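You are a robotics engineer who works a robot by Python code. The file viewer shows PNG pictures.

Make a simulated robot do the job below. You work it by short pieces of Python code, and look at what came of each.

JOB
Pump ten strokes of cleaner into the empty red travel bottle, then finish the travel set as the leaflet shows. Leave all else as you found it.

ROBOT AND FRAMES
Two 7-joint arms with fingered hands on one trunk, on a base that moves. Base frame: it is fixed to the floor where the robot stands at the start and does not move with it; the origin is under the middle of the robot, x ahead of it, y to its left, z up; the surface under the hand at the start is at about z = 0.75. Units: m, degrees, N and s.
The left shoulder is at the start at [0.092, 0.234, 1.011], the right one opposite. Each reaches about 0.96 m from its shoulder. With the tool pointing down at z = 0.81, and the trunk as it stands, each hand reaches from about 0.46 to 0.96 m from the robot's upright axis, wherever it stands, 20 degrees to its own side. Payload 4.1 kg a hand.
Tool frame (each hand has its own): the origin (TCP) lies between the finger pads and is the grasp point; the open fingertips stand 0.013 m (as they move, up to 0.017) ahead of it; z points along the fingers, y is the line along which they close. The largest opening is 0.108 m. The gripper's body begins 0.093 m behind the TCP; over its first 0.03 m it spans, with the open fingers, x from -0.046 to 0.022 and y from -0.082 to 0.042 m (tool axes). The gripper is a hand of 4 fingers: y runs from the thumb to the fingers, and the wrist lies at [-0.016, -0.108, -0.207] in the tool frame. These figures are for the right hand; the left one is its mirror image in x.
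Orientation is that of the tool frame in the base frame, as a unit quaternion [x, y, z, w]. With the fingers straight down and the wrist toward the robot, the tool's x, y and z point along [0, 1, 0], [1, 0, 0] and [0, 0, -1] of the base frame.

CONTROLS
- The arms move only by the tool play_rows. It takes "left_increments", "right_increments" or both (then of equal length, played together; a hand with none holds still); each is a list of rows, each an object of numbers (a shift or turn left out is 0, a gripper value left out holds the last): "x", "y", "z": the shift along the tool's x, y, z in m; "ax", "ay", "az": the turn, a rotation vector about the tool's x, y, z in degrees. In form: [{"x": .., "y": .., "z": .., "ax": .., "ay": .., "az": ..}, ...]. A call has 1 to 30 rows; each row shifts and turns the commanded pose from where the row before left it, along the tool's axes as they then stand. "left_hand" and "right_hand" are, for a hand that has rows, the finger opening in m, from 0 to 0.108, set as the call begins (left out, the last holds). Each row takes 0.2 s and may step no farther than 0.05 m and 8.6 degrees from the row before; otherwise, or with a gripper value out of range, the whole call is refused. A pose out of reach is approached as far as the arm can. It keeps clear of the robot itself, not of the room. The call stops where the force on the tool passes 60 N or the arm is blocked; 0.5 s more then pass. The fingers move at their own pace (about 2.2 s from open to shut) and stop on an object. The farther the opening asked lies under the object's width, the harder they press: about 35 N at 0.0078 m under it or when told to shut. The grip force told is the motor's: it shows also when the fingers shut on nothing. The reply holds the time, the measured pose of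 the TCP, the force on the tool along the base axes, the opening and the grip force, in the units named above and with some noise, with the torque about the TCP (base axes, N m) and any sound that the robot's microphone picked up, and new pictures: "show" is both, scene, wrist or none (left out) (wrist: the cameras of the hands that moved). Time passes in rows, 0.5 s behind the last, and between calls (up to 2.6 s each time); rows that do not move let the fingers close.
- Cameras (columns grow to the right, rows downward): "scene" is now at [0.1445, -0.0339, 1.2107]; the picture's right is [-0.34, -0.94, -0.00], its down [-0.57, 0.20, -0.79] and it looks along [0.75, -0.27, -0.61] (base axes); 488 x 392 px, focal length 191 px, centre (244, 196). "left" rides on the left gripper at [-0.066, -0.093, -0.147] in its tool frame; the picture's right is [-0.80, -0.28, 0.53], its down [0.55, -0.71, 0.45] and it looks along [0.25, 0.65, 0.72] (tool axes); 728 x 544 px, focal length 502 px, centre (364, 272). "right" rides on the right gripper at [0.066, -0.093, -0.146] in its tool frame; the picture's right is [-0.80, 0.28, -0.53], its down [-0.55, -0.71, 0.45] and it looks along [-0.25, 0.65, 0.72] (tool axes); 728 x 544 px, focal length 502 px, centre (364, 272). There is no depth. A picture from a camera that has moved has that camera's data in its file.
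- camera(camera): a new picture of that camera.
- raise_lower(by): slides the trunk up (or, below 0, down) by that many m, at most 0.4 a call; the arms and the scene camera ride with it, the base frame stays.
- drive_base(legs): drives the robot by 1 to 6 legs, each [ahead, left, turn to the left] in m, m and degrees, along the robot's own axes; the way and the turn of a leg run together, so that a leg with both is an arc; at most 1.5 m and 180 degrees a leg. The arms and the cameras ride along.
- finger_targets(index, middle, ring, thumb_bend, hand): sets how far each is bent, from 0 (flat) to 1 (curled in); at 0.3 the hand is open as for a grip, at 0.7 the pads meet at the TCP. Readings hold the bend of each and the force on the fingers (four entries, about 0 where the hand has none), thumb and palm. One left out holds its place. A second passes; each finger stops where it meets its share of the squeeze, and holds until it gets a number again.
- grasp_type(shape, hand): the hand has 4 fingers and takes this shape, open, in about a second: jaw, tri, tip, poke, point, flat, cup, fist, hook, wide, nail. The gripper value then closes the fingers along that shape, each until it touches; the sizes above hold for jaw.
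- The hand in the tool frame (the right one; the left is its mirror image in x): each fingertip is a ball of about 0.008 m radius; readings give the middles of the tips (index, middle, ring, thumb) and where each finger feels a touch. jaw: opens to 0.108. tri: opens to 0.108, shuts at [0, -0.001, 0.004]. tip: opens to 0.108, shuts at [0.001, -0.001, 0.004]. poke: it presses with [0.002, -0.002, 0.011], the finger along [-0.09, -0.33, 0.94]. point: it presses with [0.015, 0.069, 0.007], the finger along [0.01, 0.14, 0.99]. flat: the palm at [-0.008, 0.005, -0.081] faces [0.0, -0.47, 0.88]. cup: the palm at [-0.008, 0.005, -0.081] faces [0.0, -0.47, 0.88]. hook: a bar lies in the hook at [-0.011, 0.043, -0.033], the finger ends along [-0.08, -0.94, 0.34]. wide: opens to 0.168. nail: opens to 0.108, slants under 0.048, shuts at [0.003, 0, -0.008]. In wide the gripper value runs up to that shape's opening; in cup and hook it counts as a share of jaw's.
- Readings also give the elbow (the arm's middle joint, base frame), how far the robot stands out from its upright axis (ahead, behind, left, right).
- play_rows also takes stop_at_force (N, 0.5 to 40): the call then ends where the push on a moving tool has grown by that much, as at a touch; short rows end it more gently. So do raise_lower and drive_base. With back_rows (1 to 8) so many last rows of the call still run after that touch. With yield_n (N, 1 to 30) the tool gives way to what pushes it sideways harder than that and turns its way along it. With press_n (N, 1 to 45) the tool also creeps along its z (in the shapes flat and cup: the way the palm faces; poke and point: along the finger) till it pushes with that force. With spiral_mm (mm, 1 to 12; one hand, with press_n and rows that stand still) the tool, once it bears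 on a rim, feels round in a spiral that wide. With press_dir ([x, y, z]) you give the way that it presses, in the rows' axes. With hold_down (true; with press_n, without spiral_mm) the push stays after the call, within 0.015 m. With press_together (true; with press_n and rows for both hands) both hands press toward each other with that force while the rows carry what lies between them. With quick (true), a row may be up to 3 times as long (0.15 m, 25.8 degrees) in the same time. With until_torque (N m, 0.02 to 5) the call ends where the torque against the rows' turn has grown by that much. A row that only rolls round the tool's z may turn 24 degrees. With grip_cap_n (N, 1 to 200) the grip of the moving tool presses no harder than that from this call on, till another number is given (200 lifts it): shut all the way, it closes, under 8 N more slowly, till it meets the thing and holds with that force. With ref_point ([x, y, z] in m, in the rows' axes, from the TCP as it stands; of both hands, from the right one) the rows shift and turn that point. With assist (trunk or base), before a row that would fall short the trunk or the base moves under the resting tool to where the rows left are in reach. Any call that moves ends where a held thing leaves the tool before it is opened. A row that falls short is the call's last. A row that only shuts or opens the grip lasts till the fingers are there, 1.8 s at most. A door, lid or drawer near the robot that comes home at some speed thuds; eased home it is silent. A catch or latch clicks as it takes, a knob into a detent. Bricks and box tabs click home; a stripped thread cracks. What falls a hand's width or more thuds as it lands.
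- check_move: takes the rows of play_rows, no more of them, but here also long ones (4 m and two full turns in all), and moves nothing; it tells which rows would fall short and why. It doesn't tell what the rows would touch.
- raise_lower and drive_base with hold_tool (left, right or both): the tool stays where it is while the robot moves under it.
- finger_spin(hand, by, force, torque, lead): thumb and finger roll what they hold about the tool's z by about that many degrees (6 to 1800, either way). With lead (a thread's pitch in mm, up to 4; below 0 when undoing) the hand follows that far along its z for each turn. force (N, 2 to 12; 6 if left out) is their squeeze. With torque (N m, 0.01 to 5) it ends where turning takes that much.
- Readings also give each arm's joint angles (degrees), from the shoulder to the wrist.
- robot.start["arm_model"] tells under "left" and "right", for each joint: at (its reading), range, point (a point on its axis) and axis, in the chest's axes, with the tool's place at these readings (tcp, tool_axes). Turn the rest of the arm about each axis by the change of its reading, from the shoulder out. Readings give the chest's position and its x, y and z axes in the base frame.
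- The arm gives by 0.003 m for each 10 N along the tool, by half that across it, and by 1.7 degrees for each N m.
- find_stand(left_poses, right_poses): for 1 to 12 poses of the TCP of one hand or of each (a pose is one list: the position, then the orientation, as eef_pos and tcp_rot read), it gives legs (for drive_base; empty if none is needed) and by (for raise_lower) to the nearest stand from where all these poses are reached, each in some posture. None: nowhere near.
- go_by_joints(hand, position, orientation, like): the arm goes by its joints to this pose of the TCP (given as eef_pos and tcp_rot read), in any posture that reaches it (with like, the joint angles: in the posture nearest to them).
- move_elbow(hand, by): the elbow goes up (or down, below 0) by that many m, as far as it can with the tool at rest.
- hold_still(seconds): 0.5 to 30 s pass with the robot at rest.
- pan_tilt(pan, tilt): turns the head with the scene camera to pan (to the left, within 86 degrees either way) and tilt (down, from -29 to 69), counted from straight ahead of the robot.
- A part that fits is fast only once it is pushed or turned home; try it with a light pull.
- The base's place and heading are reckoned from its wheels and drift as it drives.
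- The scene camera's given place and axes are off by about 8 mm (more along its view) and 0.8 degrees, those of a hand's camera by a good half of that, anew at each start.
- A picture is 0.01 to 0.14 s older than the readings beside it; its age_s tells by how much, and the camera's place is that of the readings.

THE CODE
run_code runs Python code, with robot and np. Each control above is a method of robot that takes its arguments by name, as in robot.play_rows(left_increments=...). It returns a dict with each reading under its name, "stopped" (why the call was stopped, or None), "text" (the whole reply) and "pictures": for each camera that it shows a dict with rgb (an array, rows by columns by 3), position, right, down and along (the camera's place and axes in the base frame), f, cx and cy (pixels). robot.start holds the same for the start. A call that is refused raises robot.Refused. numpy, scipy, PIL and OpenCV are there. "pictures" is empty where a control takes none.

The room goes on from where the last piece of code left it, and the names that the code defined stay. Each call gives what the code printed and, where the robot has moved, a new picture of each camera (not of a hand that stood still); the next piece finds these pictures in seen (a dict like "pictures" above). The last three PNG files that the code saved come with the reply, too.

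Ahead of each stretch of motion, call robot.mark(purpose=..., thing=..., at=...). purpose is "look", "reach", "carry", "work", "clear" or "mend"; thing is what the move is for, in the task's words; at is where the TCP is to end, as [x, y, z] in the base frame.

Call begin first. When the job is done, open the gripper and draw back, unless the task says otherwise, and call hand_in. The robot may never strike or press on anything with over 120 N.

Request:
begin()

```text
The code runs in /workdir/runs/start0.
clock: 0.0
left_eef_pos: [0.6737, 0.0328, 1.015]
left_tcp_rot: [0.707, 0.707, 0.0, -0.001]
left_ft_force: [-0.5, -0.2, 0.2]
left_ft_torque: [0.01, 0.01, 0.0]
left_grip_width: 0.108
left_grip_force: 0.0
left_shape: jaw
left_bend: [0.3, 0.3, 0.3, 0.3]
left_finger forces: [0.1, 0.1, 0.0, 0.0, 0.0, 0.0]
left_fingertips: [[-0.0089, 0.0606, 0.0043], [0.0101, 0.0624, 0.0042], [0.0277, 0.0616, 0.0001], [0.0071, -0.0608, 0.0021]]
left_joint angles: [82.1, 28.0, -37.2, 101.0, 50.4, -115.6, 65.9]
left_elbow: [0.4709, 0.2941, 1.0003]
right_eef_pos: [0.5244, -0.3925, 1.0057]
right_tcp_rot: [0.707, 0.707, 0.0, -0.002]
right_ft_force: [-0.3, -0.5, -1.1]
right_ft_torque: [-0.01, 0.0, 0.03]
right_grip_width: 0.1076
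right_grip_force: 0.1
right_shape: jaw
right_bend: [0.3, 0.3, 0.3, 0.3]
right_finger forces: [0.0, 0.0, 0.1, 0.0, 0.0, 0.0]
right_fingertips: [[0.0087, 0.061, 0.0038], [-0.0102, 0.0628, 0.0034], [-0.0288, 0.0618, -0.0001], [-0.0074, -0.061, 0.0024]]
right_joint angles: [42.7, 75.0, 3.0, 129.4, 79.9, -107.2, 49.6]
right_elbow: [0.2462, -0.5879, 0.9738]
trunk travel left (down, up): [-0.5, 0.44]
robot x, y, heading: [-0.0025, 0.0013, 0.0]
stands out: [0.756, 0.289, 0.362, 0.67]
chest position: [0.0034, -0.0027, 0.9929]
chest axes: [[1.0, 0.0, -0.0041], [0.0, 1.0, 0.0016], [0.0041, -0.0016, 1.0]]
head pan, tilt: [-19.6, 37.3]
at 0 s; pictures: scene, right, left
```

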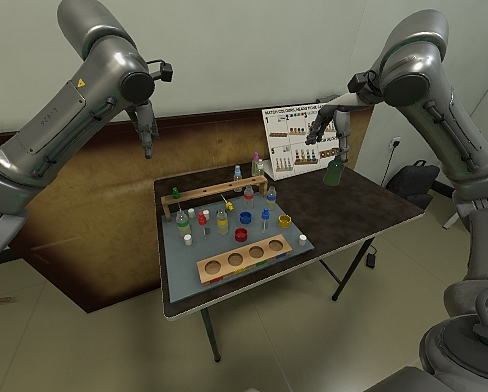

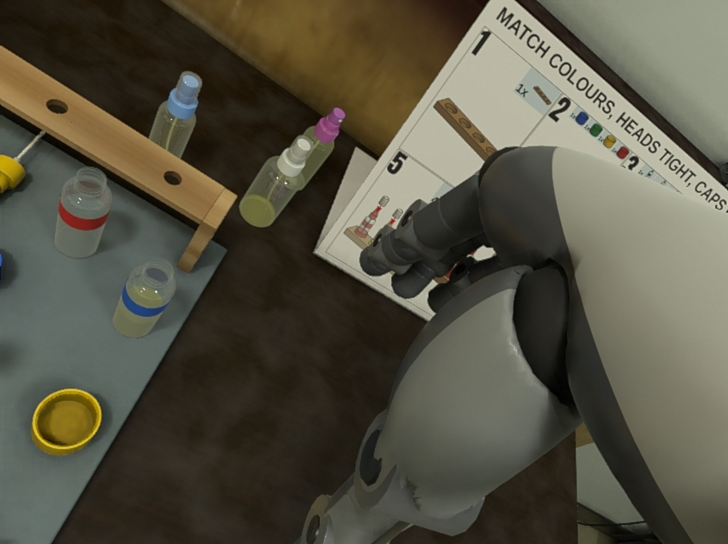

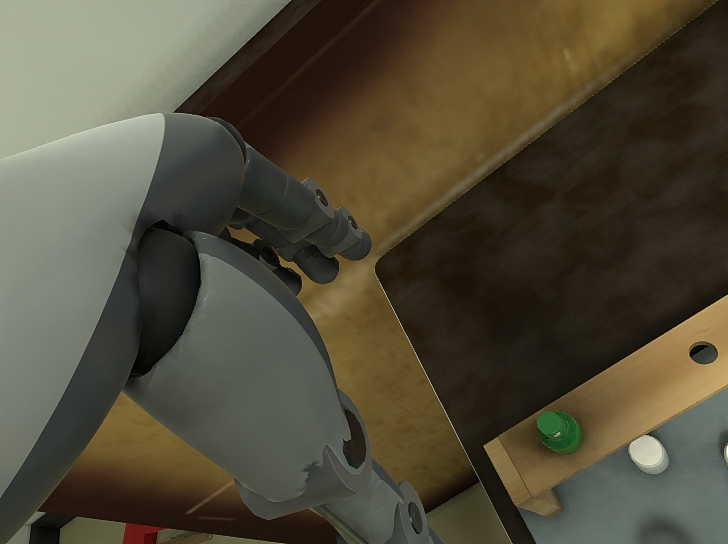

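```python
from PIL import Image
import cv2
print(robot.start.keys())
P=robot.start['pictures']
for k,v in P.items():
    print(k,{a:(b if a!='rgb' else b.shape) for a,b in v.items()})
def crop(pic,box,s,name):
    im=Image.fromarray(pic['rgb'] if isinstance(pic,dict) else pic).crop(box)
    im=im.resize((int(im.width*s),int(im.height*s)),Image.BICUBIC); im.save(name); return im
crop(P['scene'],(150,140,330,320),6,'a.png')
crop(P['scene'],(250,90,370,190),8,'b.png')
print(robot.start['arm_model'])
print(robot.start['text'])
```

```text
dict_keys(['stopped', 'text', 'clock', 'left_eef_pos', 'left_tcp_rot', 'left_ft_force', 'left_ft_torque', 'left_grip_width', 'left_grip_force', 'left_shape', 'left_bend', 'left_finger forces', 'left_fingertips', 'left_joint angles', 'left_elbow', 'right_eef_pos', 'right_tcp_rot', 'right_ft_force', 'right_ft_torque', 'right_grip_width', 'right_grip_force', 'right_shape', 'right_bend', 'right_finger forces', 'right_fingertips', 'right_joint angles', 'right_elbow', 'trunk travel left (down, up)', 'robot x, y, heading', 'stands out', 'chest position', 'chest axes', 'head pan, tilt', 'pictures', 'arm_model'])
scene {'position': array([ 0.1445, -0.0339,  1.2107]), 'right': array([-3.360e-01, -9.419e-01, -1.000e-04]), 'down': array([-0.5741,  0.2049, -0.7927]), 'along': array([ 0.7467, -0.2663, -0.6096]), 'f': 191.3, 'cx': 244.0, 'cy': 196.0, 'age_s': 0.121, 'rgb': (392, 488, 3)}
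right {'position': array([ 0.4309, -0.3264,  1.1532]), 'right': array([ 0.2829, -0.7985,  0.5314]), 'down': array([-0.7063, -0.5482, -0.4478]), 'along': array([ 0.6489, -0.2486, -0.7191]), 'f': 502.5, 'cx': 364.0, 'cy': 272.0, 'age_s': 0.134, 'rgb': (544, 728, 3)}
left {'position': array([ 0.581 , -0.0366,  1.1638]), 'right': array([-0.2849, -0.7971, -0.5324]), 'down': array([-0.706 ,  0.5501, -0.4459]), 'along': array([ 0.6484,  0.2488, -0.7195]), 'f': 502.5, 'cx': 364.0, 'cy': 272.0, 'age_s': 0.133, 'rgb': (544, 728, 3)}
{'left': {'at': [82.05, 28.0, -37.19, 101.0, 50.37, -115.61, 65.9], 'range': [[-66.0, 170.0], [-23.0, 147.0], [-147.0, 147.0], [2.0, 144.0], [-164.0, 164.0], [-115.0, 115.0], [-172.0, 172.0]], 'point': [[0.0659, 0.1672, 0.0003], [0.0874, 0.2353, 0.0182], [0.1992, 0.2605, 0.0101], [0.4669, 0.2942, 0.009], [0.5016, 0.2094, 0.0703], [0.5557, 0.0515, 0.234], [0.5891, 0.0515, 0.1903]], 'axis': [[0.0012, -0.9558, -0.294], [0.1344, -0.2912, 0.9472], [-0.9731, -0.2193, 0.0707], [0.0678, -0.5658, -0.8218], [-0.0305, 0.8221, -0.5686], [-0.7248, -0.4099, -0.5538], [-0.6075, 0.001, 0.7943]], 'slides': [False, False, False, False, False, False, False], 'tcp': [0.6654, 0.035, 0.0278], 'tool_axes': [[-0.0008, 1.0, -0.0018], [1.0, 0.0008, 0.0071], [0.0071, -0.0018, -1.0]]}, 'right': {'at': [42.66, 75.02, 3.04, 129.44, 79.89, -107.19, 49.64], 'range': [[-66.0, 170.0], [-23.0, 147.0], [-147.0, 147.0], [2.0, 144.0], [-164.0, 164.0], [-115.0, 115.0], [-172.0, 172.0]], 'point': [[0.0659, -0.1641, 0.0008], [0.0806, -0.236, 0.0065], [0.1222, -0.3422, -0.0074], [0.2411, -0.5842, -0.0181], [0.2969, -0.526, 0.0571], [0.4064, -0.4044, 0.224], [0.4398, -0.4045, 0.1804]], 'axis': [[-0.0012, -0.9549, 0.297], [-0.7327, -0.2013, -0.6501], [0.3613, -0.9245, -0.121], [-0.6147, -0.3338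, 0.7147], [0.312, 0.7293, 0.6089], [0.6053, -0.6466, 0.4643], [0.6074, -0.0018, -0.7944]], 'slides': [False, False, False, False, False, False, False], 'tcp': [0.5161, -0.3887, 0.0178], 'tool_axes': [[0.0, 1.0, -0.0022], [1.0, 0.0, 0.007], [0.007, -0.0022, -1.0]]}}
clock: 0.0
left_eef_pos: [0.6737, 0.0328, 1.015]
left_tcp_rot: [0.707, 0.707, 0.0, -0.001]
left_ft_force: [-0.5, -0.2, 0.2]
left_ft_torque: [0.01, 0.01, 0.0]
left_grip_width: 0.108
left_grip_force: 0.0
left_shape: jaw
left_bend: [0.3, 0.3, 0.3, 0.3]
left_finger forces: [0.1, 0.1, 0.0, 0.0, 0.0, 0.0]
left_fingertips: [[-0.0089, 0.0606, 0.0043], [0.0101, 0.0624, 0.0042], [0.0277, 0.0616, 0.0001], [0.0071, -0.0608, 0.0021]]
left_joint angles: [82.1, 28.0, -37.2, 101.0, 50.4, -115.6, 65.9]
left_elbow: [0.4709, 0.2941, 1.0003]
right_eef_pos: [0.5244, -0.3925, 1.0057]
right_tcp_rot: [0.707, 0.707, 0.0, -0.002]
right_ft_force: [-0.3, -0.5, -1.1]
right_ft_torque: [-0.01, 0.0, 0.03]
right_grip_width: 0.1076
right_grip_force: 0.1
right_shape: jaw
right_bend: [0.3, 0.3, 0.3, 0.3]
right_finger forces: [0.0, 0.0, 0.1, 0.0, 0.0, 0.0]
right_fingertips: [[0.0087, 0.061, 0.0038], [-0.0102, 0.0628, 0.0034], [-0.0288, 0.0618, -0.0001], [-0.0074, -0.061, 0.0024]]
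right_joint angles: [42.7, 75.0, 3.0, 129.4, 79.9, -107.2, 49.6]
right_elbow: [0.2462, -0.5879, 0.9738]
trunk travel left (down, up): [-0.5, 0.44]
robot x, y, heading: [-0.0025, 0.0013, 0.0]
stands out: [0.756, 0.289, 0.362, 0.67]
chest position: [0.0034, -0.0027, 0.9929]
chest axes: [[1.0, 0.0, -0.0041], [0.0, 1.0, 0.0016], [0.0041, -0.0016, 1.0]]
head pan, tilt: [-19.6, 37.3]
at 0 s; pictures: a.png, b.png
```

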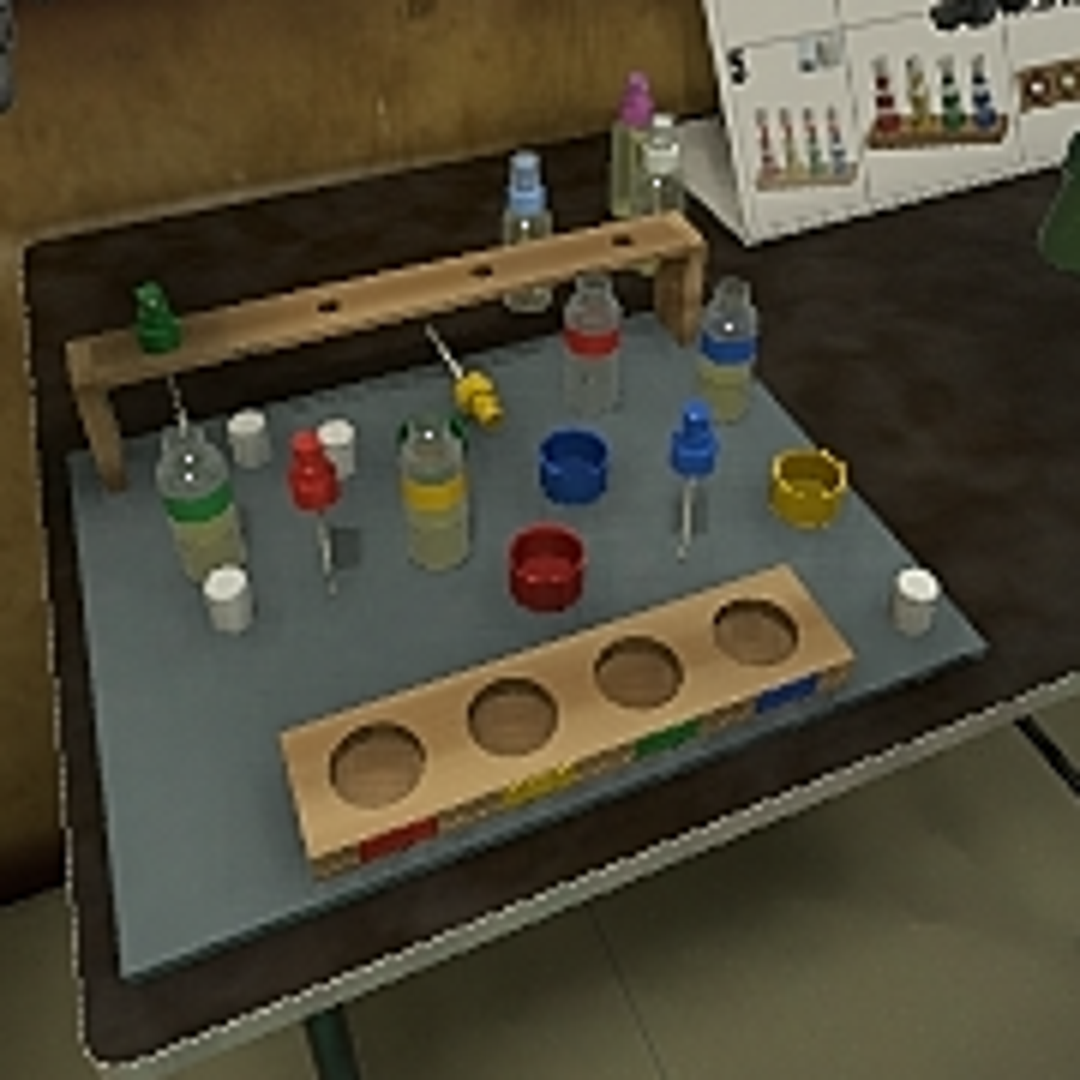

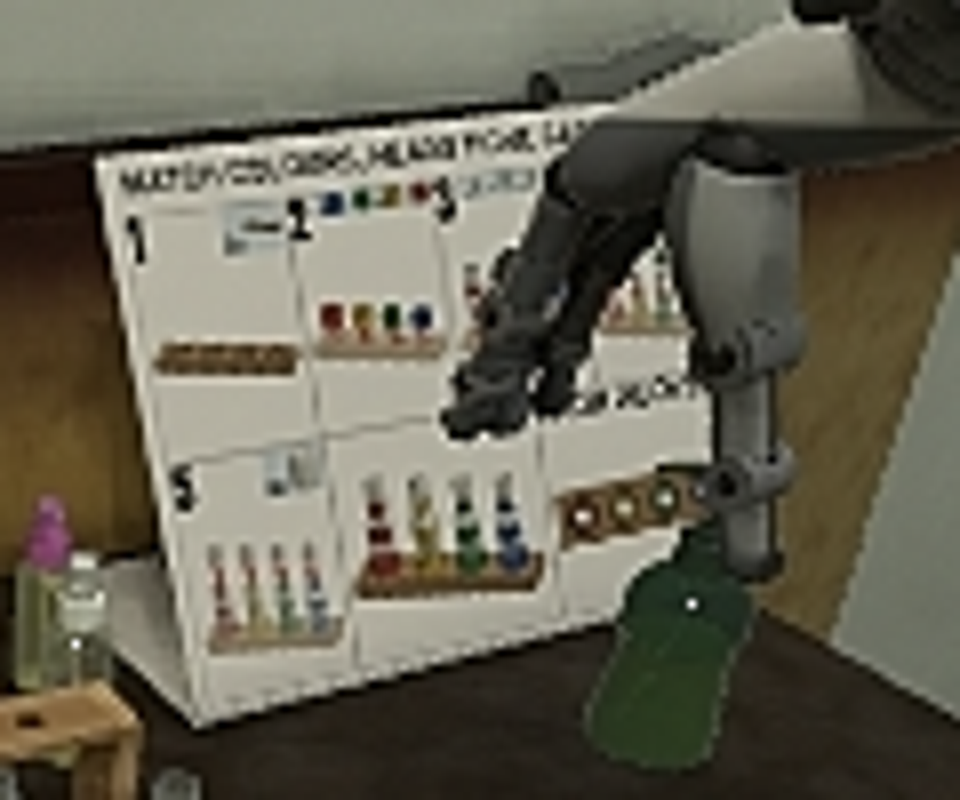

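```python
from scipy.spatial.transform import Rotation as Rot, Slerp
np.set_printoptions(precision=4,suppress=True,linewidth=160)
def ray(pic,u,v):
    d=pic['along']+pic['right']*(u-pic['cx'])/pic['f']+pic['down']*(v-pic['cy'])/pic['f']
    return np.array(pic['position']),d/np.linalg.norm(d)
def onz(pic,u,v,z=0.75):
    o,d=ray(pic,u,v); return o+d*(z-o[2])/d[2]
def proj(pic,p):
    q=np.asarray(p,float)-pic['position']
    z=q@pic['along']
    return np.stack([pic['cx']+pic['f']*(q@pic['right'])/z,pic['cy']+pic['f']*(q@pic['down'])/z],-1)
def tri(obs):
    A=np.zeros((3,3));b=np.zeros(3)
    for pic,u,v in obs:
        o,d=ray(pic,u,v);M=np.eye(3)-np.outer(d,d);A+=M;b+=M@o
    p=np.linalg.solve(A,b)
    return p,[np.round(proj(pic,p)-[u,v],1) for pic,u,v in obs]
def snap(cam,n=6):
    ps=[robot.camera(camera=cam)['pictures'][cam] for _ in range(n)]
    p=dict(ps[-1]); p['rgb']=np.mean([q['rgb'].astype(float) for q in ps],0).round().astype(np.uint8)
    for k in ['position','right','down','along']: p[k]=np.mean([q[k] for q in ps],0)
    return p
S0=snap('scene',8); R0=snap('right',4); L0=snap('left',4)
crop(S0,(150,160,320,310),7,'a.png')
crop(R0,(0,40,364,480),2.5,'b.png')
for n,(u,v) in dict(leafBL=(274,180),leafBR=(343,166),disp=(332,184),matFL=(170,302),matFR=(314,248),tabFL=(165,317),tabFR=(424,211),tabBL=(154,180),redb=(249,207),blueb=(271,208),yelb=(223,232),grnb=(185,235)).items():
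    print(n,onz(S0,u,v))
print(tri([(S0,249,187),(R0,92,178)]))
print(tri([(S0,272,187),(R0,160,269)]))
print(tri([(S0,230.3,185.2),(R0,56,106),]))
print(tri([(S0,253.7,180),(R0,172,177),]))
print(tri([(S0,204.7,191),(L0,703,352),]))
print(tri([(S0,274.5,180.5),(R0,314,254),]))
print(tri([(S0,262,109.5),(R0,493,-5),]))
```

```text
leafBL [ 0.7737 -0.3995  0.75  ]
leafBR [ 0.7737 -0.7799  0.75  ]
disp [ 0.6613 -0.6201  0.75  ]
matFL [0.3899 0.059  0.75  ]
matFR [ 0.4056 -0.3439  0.75  ]
tabFL [0.3611 0.0707 0.75  ]
tabFR [ 0.4089 -0.8132  0.75  ]
tabBL [0.9525 0.1015 0.75  ]
redb [ 0.6402 -0.2302  0.75  ]
blueb [ 0.6079 -0.3039  0.75  ]
yelb [ 0.5547 -0.1094  0.75  ]
grnb [0.5826 0.0055 0.75  ]
(array([ 0.6442, -0.2294,  0.838 ]), [array([-0.2, -0.2]), array([-0.1,  1.6])])
(array([ 0.6103, -0.3001,  0.8426]), [array([0., 0.]), array([-0. , -0.2])])
(array([ 0.685 , -0.1752,  0.8311]), [array([-0.1, -0.1]), array([-0. ,  0.7])])
(array([ 0.6894, -0.2653,  0.8309]), [array([-0.2, -0.2]), array([-0.1,  1.2])])
(array([ 0.6796, -0.0893,  0.8325]), [array([ 1.5, -0.6]), array([-8.3,  5.3])])
(array([ 0.7847, -0.4085,  0.7389]), [array([-0., -0.]), array([-0. ,  0.2])])
(array([ 0.9256, -0.3933,  1.0065]), [array([0.1, 0.7]), array([ 1.9, -3.1])])
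at 0 s; pictures: a.png, b.png
```

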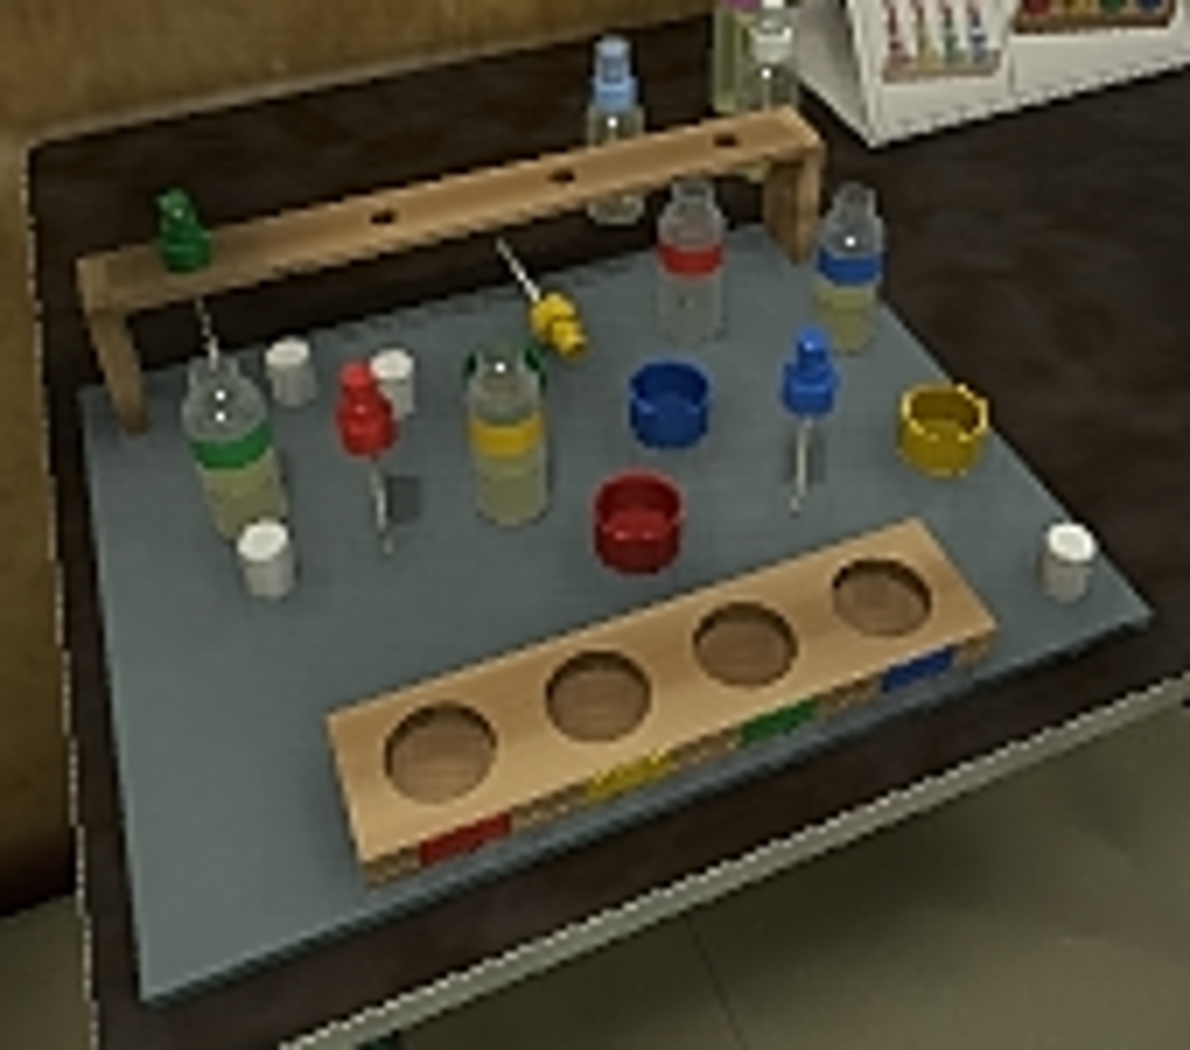

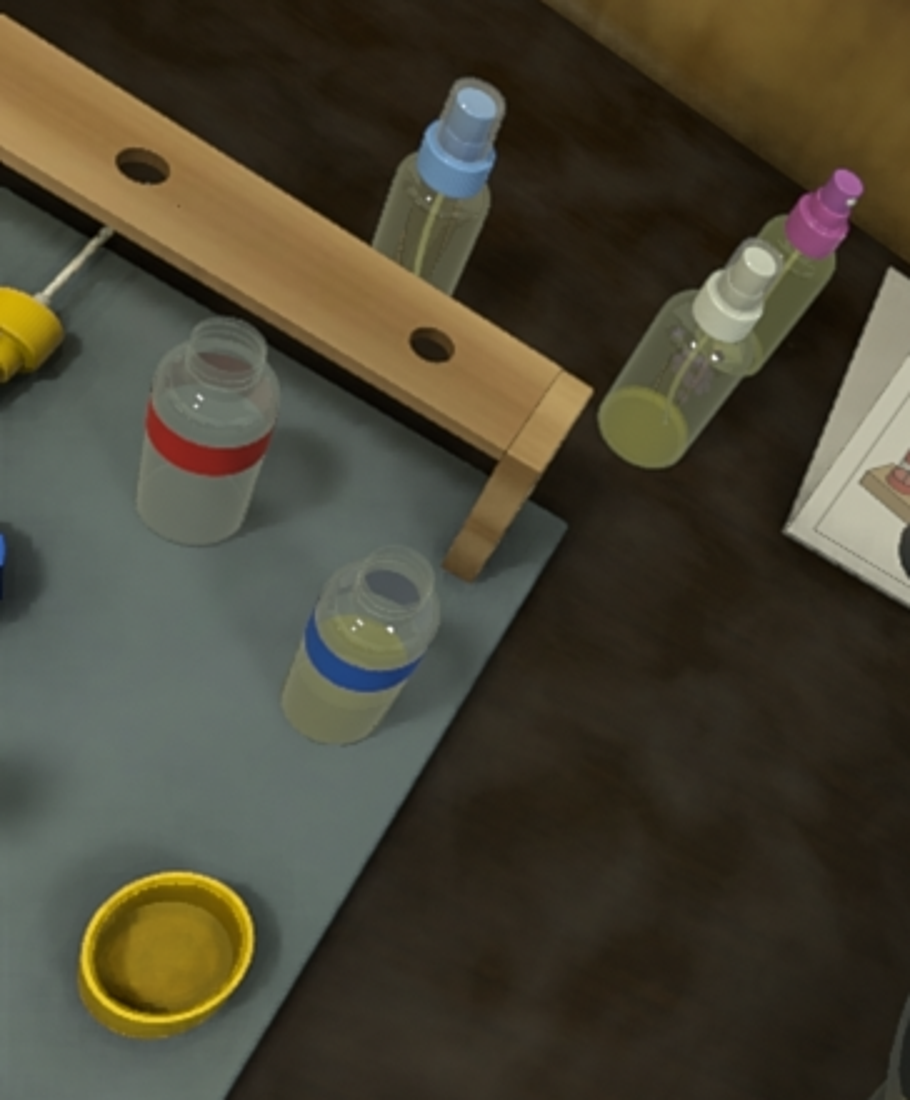

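```python
LAST=robot.start
def upd(r):
    global LAST
    if 'left_eef_pos' in r: LAST=r
    return r
def pose(h,r=None):
    r=r or LAST
    return np.array(r[h+'_eef_pos'],float),Rot.from_quat(r[h+'_tcp_rot'])
RD=Rot.from_matrix(np.array([[0,1,0],[1,0,0],[0,0,-1]],float).T)
def ori(yaw=0,pitch=0,roll=0):
    # yaw about base z (left +); pitch: fingers swing forward/up from straight down; roll about the tool's y
    return Rot.from_euler('z',yaw,degrees=True)*Rot.from_euler('y',-pitch,degrees=True)*RD*Rot.from_euler('y',roll,degrees=True)
CAM={}
for h,pc in (('right',R0),('left',L0)):
    p,R=pose(h)
    CAM[h]={k:R.inv().apply(pc[k]-(p if k=='position' else 0)) for k in ['position','right','down','along']}
    print(h,CAM[h])
def vcam(h,p,R):
    c={k:R.apply(v)+(np.asarray(p) if k=='position' else 0) for k,v in CAM[h].items()}
    c.update(f=502.5,cx=364.,cy=272.); return c
leaf=np.array([[0.785,-0.41,0.74],[0.785,-0.80,0.74],[0.925,-0.80,1.0],[0.925,-0.40,1.0]])
disp=np.array([[0.70,-0.66,0.745],[0.70,-0.66,0.95]])
def preview(h,p,R,polys,name):
    im=(R0 if h=='right' else L0)['rgb'].copy(); c=vcam(h,p,R)
    for pl in polys:
        q=proj(c,pl); cv2.polylines(im,[q.round().astype(np.int32)],True,(255,0,0),2)
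    Image.fromarray(im).save(name)
preview('right',[0.47,-0.50,1.03],ori(-30,28),[leaf,disp],'a.png')
preview('right',[0.47,-0.58,1.02],ori(-20,28),[leaf,disp],'b.png')
print(robot.camera(camera='scene').keys())
```

```text
right {'position': array([ 0.0665, -0.0939, -0.147 ]), 'right': array([-0.797 ,  0.2814, -0.5345]), 'down': array([-0.5495, -0.705 ,  0.4482]), 'along': array([-0.2506,  0.6509,  0.7166])}
left {'position': array([-0.0692, -0.0929, -0.1488]), 'right': array([-0.7979, -0.2841,  0.5317]), 'down': array([ 0.5495, -0.7054,  0.4477]), 'along': array([0.2478, 0.6494, 0.7189])}
dict_keys(['stopped', 'text', 'taken', 'pictures'])
at 0 s; pictures: a.png, b.png
```

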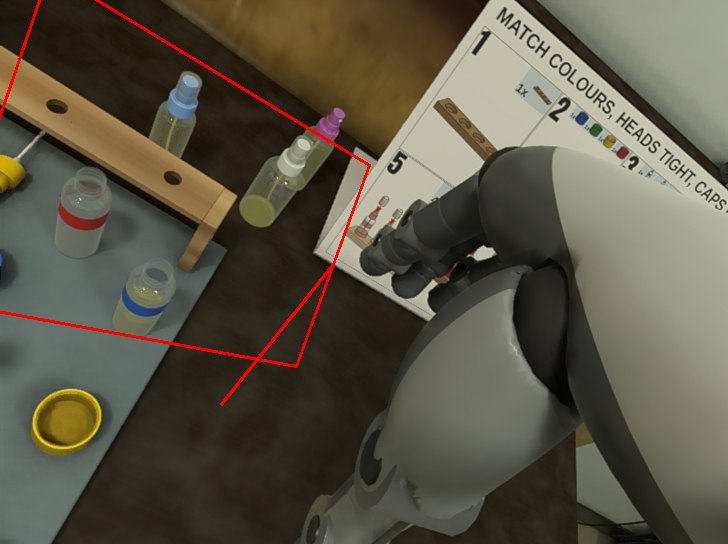

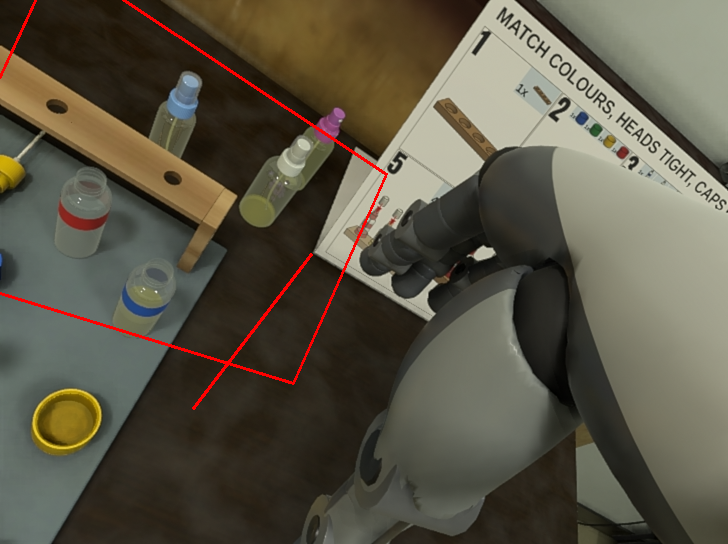

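```python
CMD={h:pose(h) for h in ('left','right')}
def sync(h):
    CMD[h]=pose(h)
def path(p0,R0_,wps,step=0.04,ang=7.5,n=None,ease=True,blend=0.0):
    ps=[np.array(p0,float)];Rs=[R0_]
    for w in wps:
        ps.append(np.array(w[0],float) if w[0] is not None else ps[-1]); Rs.append(w[1] if w[1] is not None else Rs[-1])
    c=[max(np.linalg.norm(ps[i+1]-ps[i])/step,np.degrees((Rs[i].inv()*Rs[i+1]).magnitude())/ang,1e-6) for i in range(len(wps))]
    s=np.r_[0,np.cumsum(c)]; tot=s[-1]
    sl=Slerp(s,Rot.concatenate(Rs)); ps=np.array(ps)
    if n is None: n=max(1,int(np.ceil(tot+(1.0 if ease and tot>1.5 else 0)-1e-9)))
    w=np.ones(n)
    if ease and n>=3: w[0]=w[-1]=0.5
    t=np.minimum(np.cumsum(w)/w.sum()*tot,tot)
    def at(x): return np.array([np.interp(x,s,ps[:,k]) for k in range(3)])
    out=[]
    for x in t:
        b=min(blend,x,tot-x)
        p=np.mean([at(y) for y in np.linspace(x-b,x+b,9)],0) if b>0 else at(x)
        out.append((p,sl([x])[0]))
    return out
def torows(p0,R0_,poses):
    rows=[];p,R=np.array(p0,float),R0_
    for q,Q in poses:
        d=R.inv().apply(q-p); a=np.degrees((R.inv()*Q).as_rotvec())
        rows.append(dict(x=float(d[0]),y=float(d[1]),z=float(d[2]),ax=float(a[0]),ay=float(a[1]),az=float(a[2]))); p,R=q,Q
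    return rows
def brief(r,hs=('left','right')):
    if r.get('stopped'): print('STOPPED:',r['stopped'])
    for h in hs:
        p,R=pose(h,r)
        print(h,'p',p,'z',R.apply([0,0,1]).round(3),'y',R.apply([0,1,0]).round(3),'F',r[h+'_ft_force'],'T',r[h+'_ft_torque'],'w',r[h+'_grip_width'],'g',r[h+'_grip_force'],'ff',r[h+'_finger forces'],'J',r[h+'_joint angles'])
    known=set(robot.start.keys())
    for k in r:
        if k not in known: print('  ',k,':',r[k])
def check(h,wps,**kw):
    p0,R_=CMD[h]; rows=torows(p0,R_,path(p0,R_,wps,**kw))
    r=robot.check_move(**{h+'_increments':rows}); print(len(rows),r['text']); return r
def go(h,wps,grip=None,step=0.04,ang=7.5,n=None,ease=True,blend=0.0,still=0,quiet=False,**kw):
    p0,R_=CMD[h]; ps=path(p0,R_,wps,step,ang,n,ease,blend); rows=torows(p0,R_,ps)+[dict(x=0.)]*still
    a={h+'_increments':rows}
    if grip is not None: a[h+'_hand']=grip
    r=upd(robot.play_rows(**a,**kw))
    if r.get('stopped') or kw.get('press_n') or kw.get('yield_n'): sync(h)
    else: CMD[h]=ps[-1]
    if not quiet:
        brief(r,(h,)); p,R=pose(h); print('   err mm',((p-ps[-1][0])*1000).round(1),'deg',np.degrees((R*ps[-1][1].inv()).as_rotvec()).round(2))
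    return r
tp=[0.46,-0.52,1.04];tR=ori(-18,25)
preview('right',tp,tR,[leaf,disp],'a.png')
check('right',[(tp,tR)])
```

```text
6 every row is in reach
right fingertips at the last pose, as now bent (base frame): [[0.516, -0.527, 1.063], [0.511, -0.546, 1.064], [0.503, -0.562, 1.067], [0.405, -0.508, 1.013]]
at 0 s; pictures: scene, a.png
```

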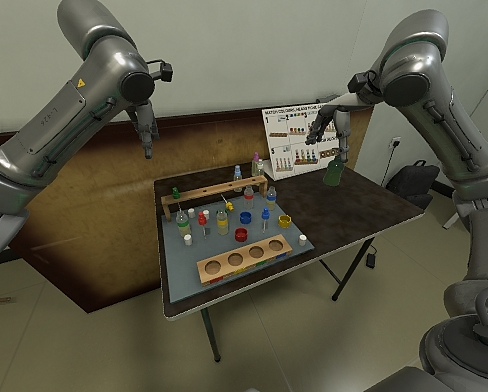

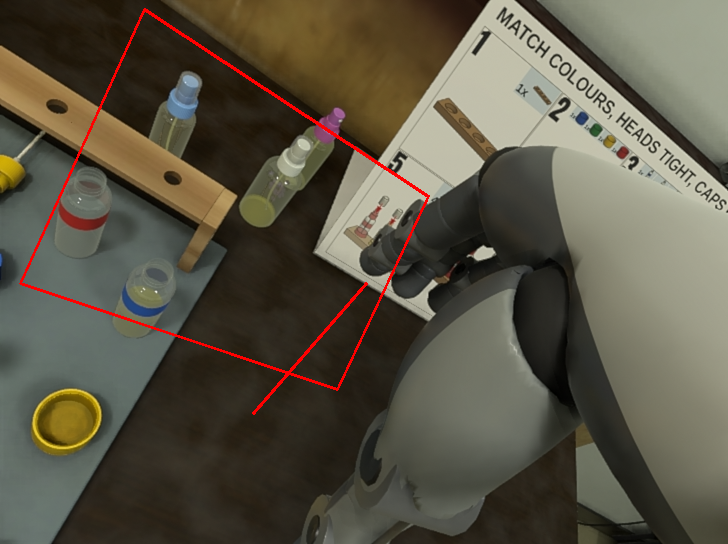

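```python
tp=[0.47,-0.53,1.04];tR=ori(-20,25)
robot.mark(purpose='look',thing='leaflet and cleaner dispenser',at=tp)
r=go('right',[(tp,tR)])
R1=snap('right',6); S1=snap('scene',4)
def rect(pic,quad,W,H,name):
    M=cv2.getPerspectiveTransform(np.float32(quad),np.float32([[0,0],[W,0],[W,H],[0,H]]))
    im=cv2.warpPerspective(pic['rgb'],M,(W,H),flags=cv2.INTER_CUBIC); Image.fromarray(im).save(name); return im
def level(pic,target,fov,size,name=None,up=(0,0,1)):
    # virtual upright camera at the same place, aimed at target
    o=pic['position'];a=np.array(target,float)-o;a/=np.linalg.norm(a)
    rr=np.cross(a,up);rr/=np.linalg.norm(rr);d=np.cross(a,rr)
    f=size/2/np.tan(np.radians(fov/2))
    K1=np.array([[pic['f'],0,pic['cx']],[0,pic['f'],pic['cy']],[0,0,1]]);K2=np.array([[f,0,size/2],[0,f,size/2],[0,0,1]])
    A=np.array([pic['right'],pic['down'],pic['along']]);B=np.array([rr,d,a])
    Hm=K1@A@B.T@np.linalg.inv(K2)
    Hm=np.array([[1,0,-.5],[0,1,-.5],[0,0,1]])@Hm@np.array([[1,0,.5],[0,1,.5],[0,0,1]])
    im=cv2.warpPerspective(pic['rgb'],Hm,(size,size),flags=cv2.INTER_CUBIC|cv2.WARP_INVERSE_MAP)
    v=dict(rgb=im,position=o,right=rr,down=d,along=a,f=f,cx=size/2,cy=size/2)
    if name: Image.fromarray(im).save(name)
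    return v
V=level(R1,[0.85,-0.60,0.87],48,1400,'a.png')
```

```text
right p [ 0.4713 -0.5278  1.0414] z [ 0.402 -0.145 -0.904] y [ 0.85  -0.309  0.427] F [0.0, -0.3, 0.6] T [-0.01, -0.01, 0.01] w 0.1076 g 0.0 ff [0.0, 0.0, 0.0, 0.0, 0.1, 0.0] J [6.9, 74.5, 38.2, 138.2, 56.1, -97.6, 47.8]
   right joints allow a turn about the tool's z of : [60.0, -150.0]
   err mm [1.3 2.2 1.4] deg [-0.05 -0.29  0.06]
at 2 s; pictures: scene, right, a.png
```

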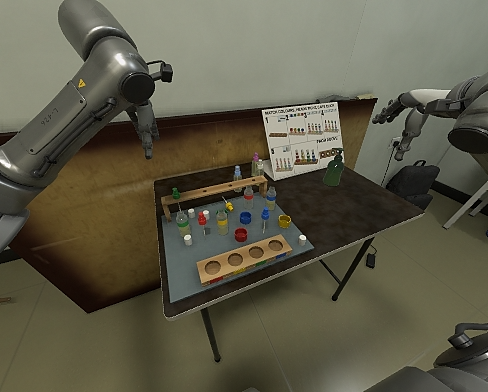

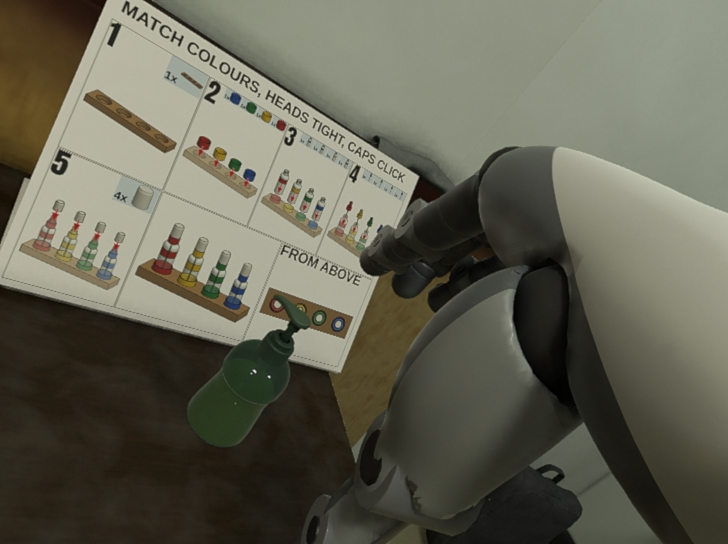

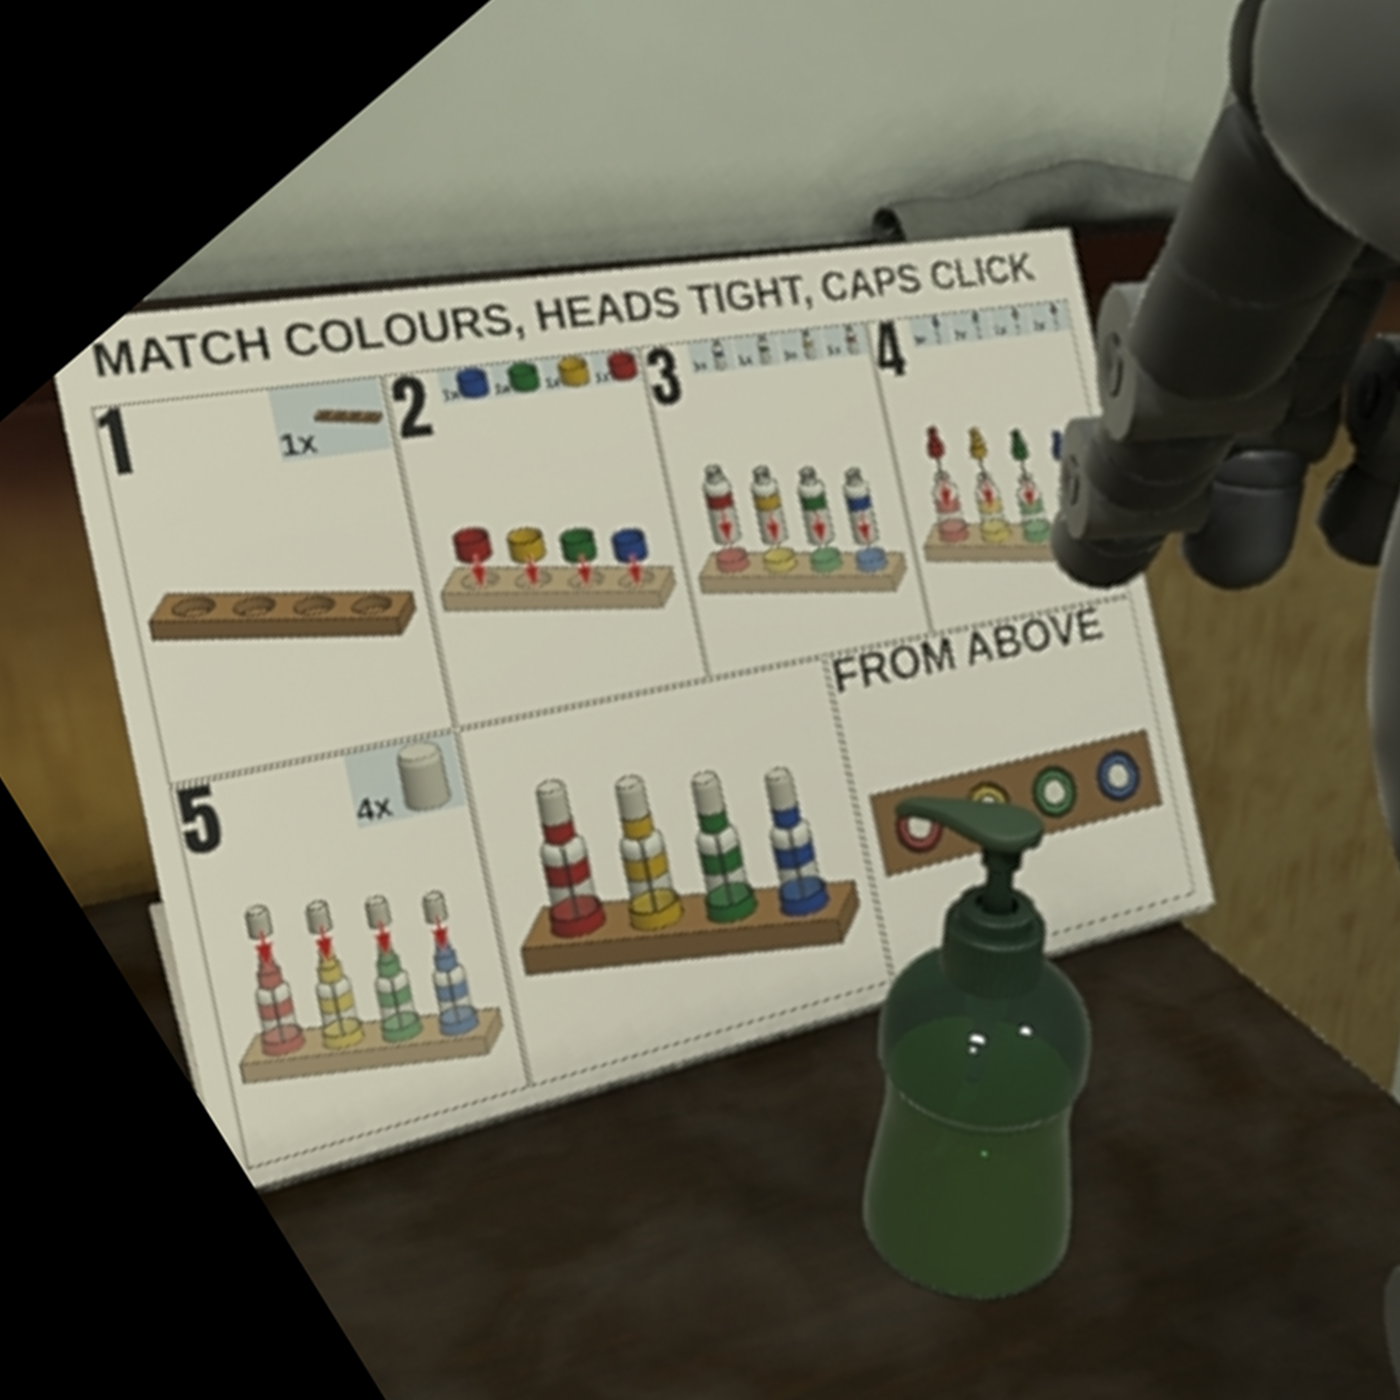

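```python
def grid(v,name,step=100):
    im=v['rgb'].copy()
    for x in range(0,im.shape[1],step):
        cv2.line(im,(x,0),(x,8),(255,255,0),1); cv2.putText(im,str(x),(x+2,20),0,0.4,(255,255,0),1)
        cv2.line(im,(0,x),(8,x),(255,255,0),1); cv2.putText(im,str(x),(10,x+4),0,0.4,(255,255,0),1)
    Image.fromarray(im).save(name)
Va=level(R1,[0.69,-0.65,0.85],26,1000); grid(Va,'a.png')
Vb=level(S1,[0.69,-0.65,0.85],16,1000); grid(Vb,'b.png')
Vc=level(R1,[0.86,-0.62,0.90],26,1200,'c.png')
```

```text
at 2 s; pictures: a.png, b.png, c.png
```

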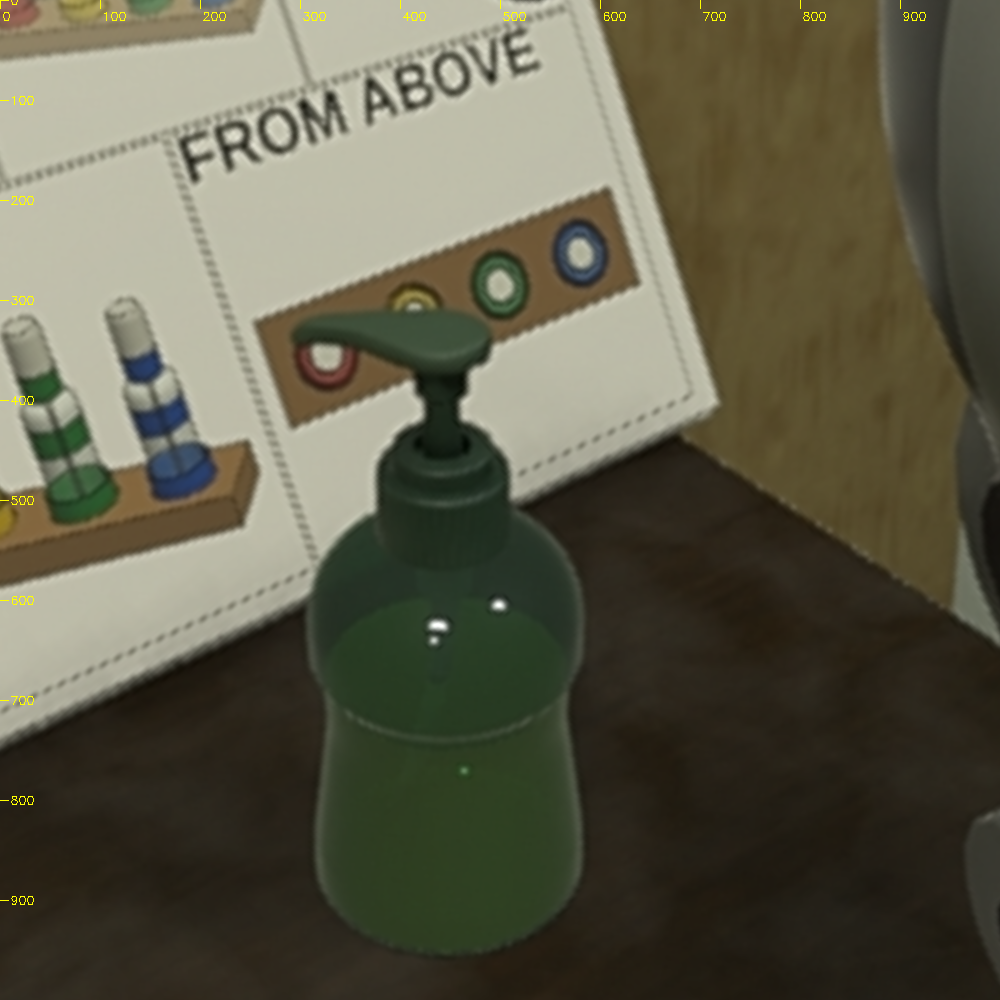

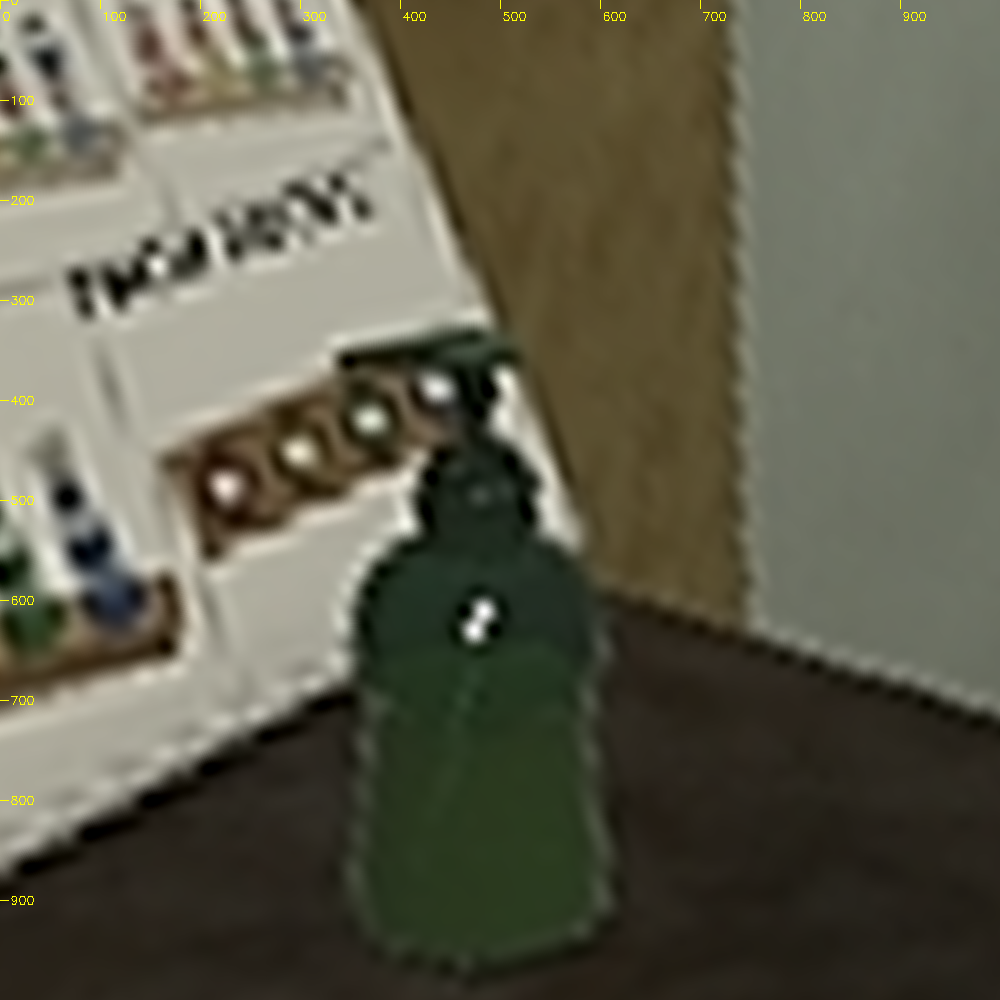

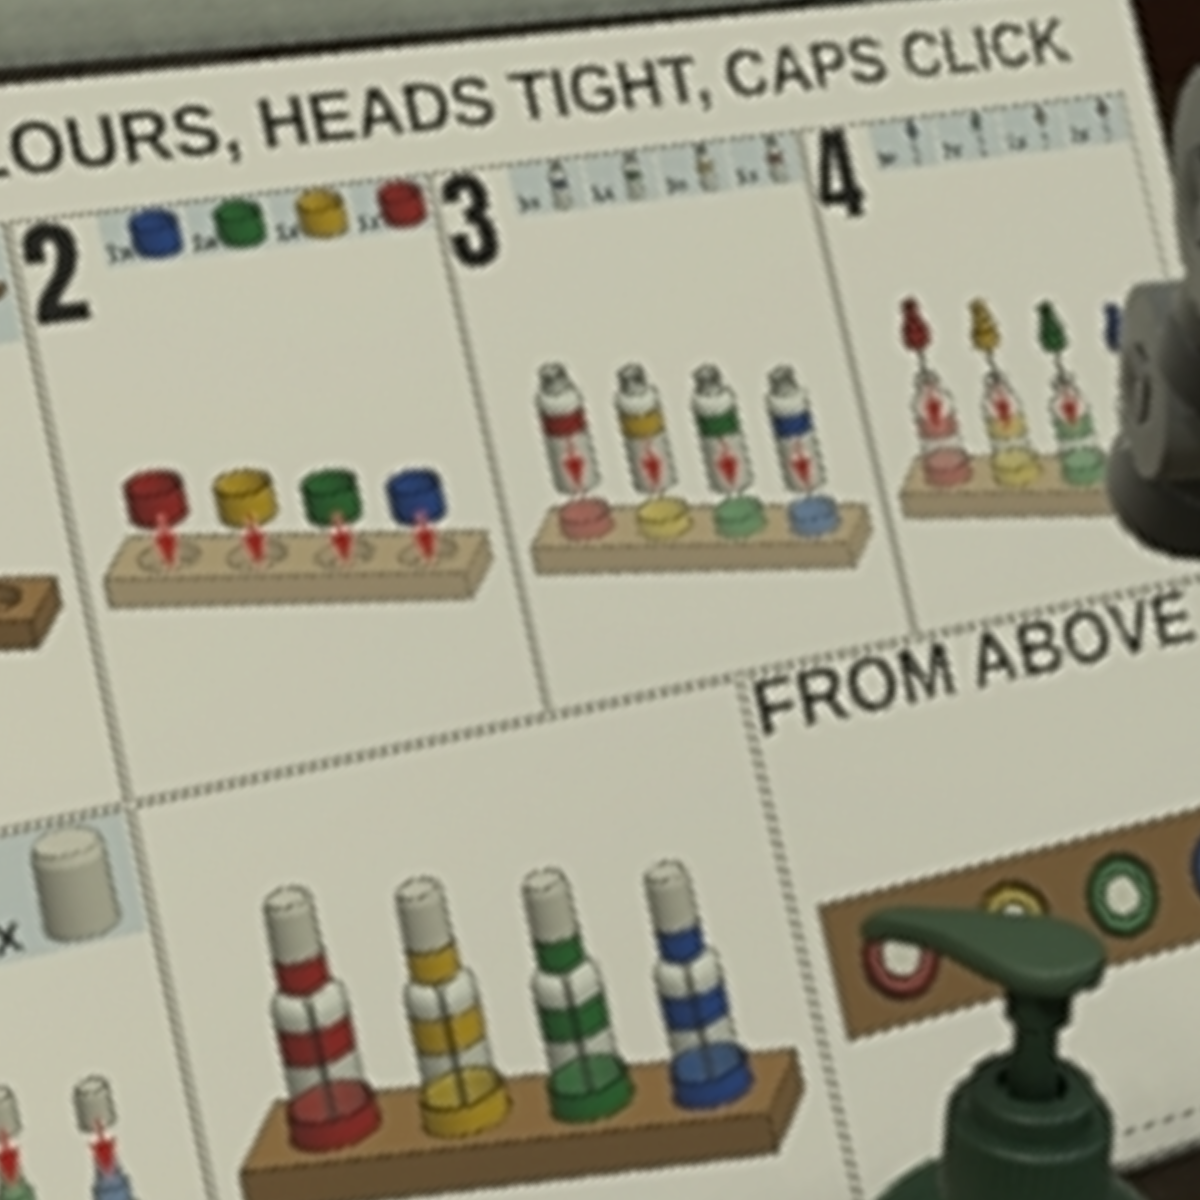

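```python
print('head',tri([(Va,445,332),(Vb,475,340)]))
print('tip',tri([(Va,298,333),(Vb,340,358)]))
print('collar',tri([(Va,443,445),(Vb,478,452)]))
print('basefront',tri([(Va,450,953),(Vb,475,972)]), onz(Va,450,953,0.75),onz(Va,450,953,0.74))
print('highlight',tri([(Va,437,630),(Vb,478,620)]))
print('leafBL',tri([(R1,0,287),(R0,314,254)]))
print('leafBR',tri([(R1,340,373),(S1,344.5,165.5)]))
# leaflet features for consistency
crop(R1,(0,0,240,200),4,'a.png'); crop(R0,(380,0,620,200),4,'b.png')
Vm=level(S1,[0.55,-0.15,0.78],50,1400); grid(Vm,'c.png')
```

```text
head (array([ 0.6848, -0.6333,  0.901 ]), [array([4.6, 7.2]), array([-4.6, -5.9])])
tip (array([ 0.7091, -0.6113,  0.8965]), [array([4.2, 7.2]), array([-4.2, -6. ])])
collar (array([ 0.6839, -0.6323,  0.8726]), [array([7. , 9.6]), array([-7.1, -7.9])])
basefront (array([ 0.6764, -0.625 ,  0.7285]), [array([-0.1, -0.1]), array([0.2, 0.1])]) [ 0.6593 -0.6139  0.75  ] [ 0.6672 -0.619   0.74  ]
highlight (array([ 0.6757, -0.624 ,  0.8314]), [array([4.6, 5.3]), array([-4.8, -4.2])])
leafBL (array([ 0.795 , -0.4128,  0.7317]), [array([-4.4,  2. ]), array([ 3.4, -0.9])])
leafBR (array([ 0.8366, -0.8546,  0.7167]), [array([-0.2,  6.3]), array([-0.9, -1.5])])
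at 2 s; pictures: a.png, b.png, c.png
```

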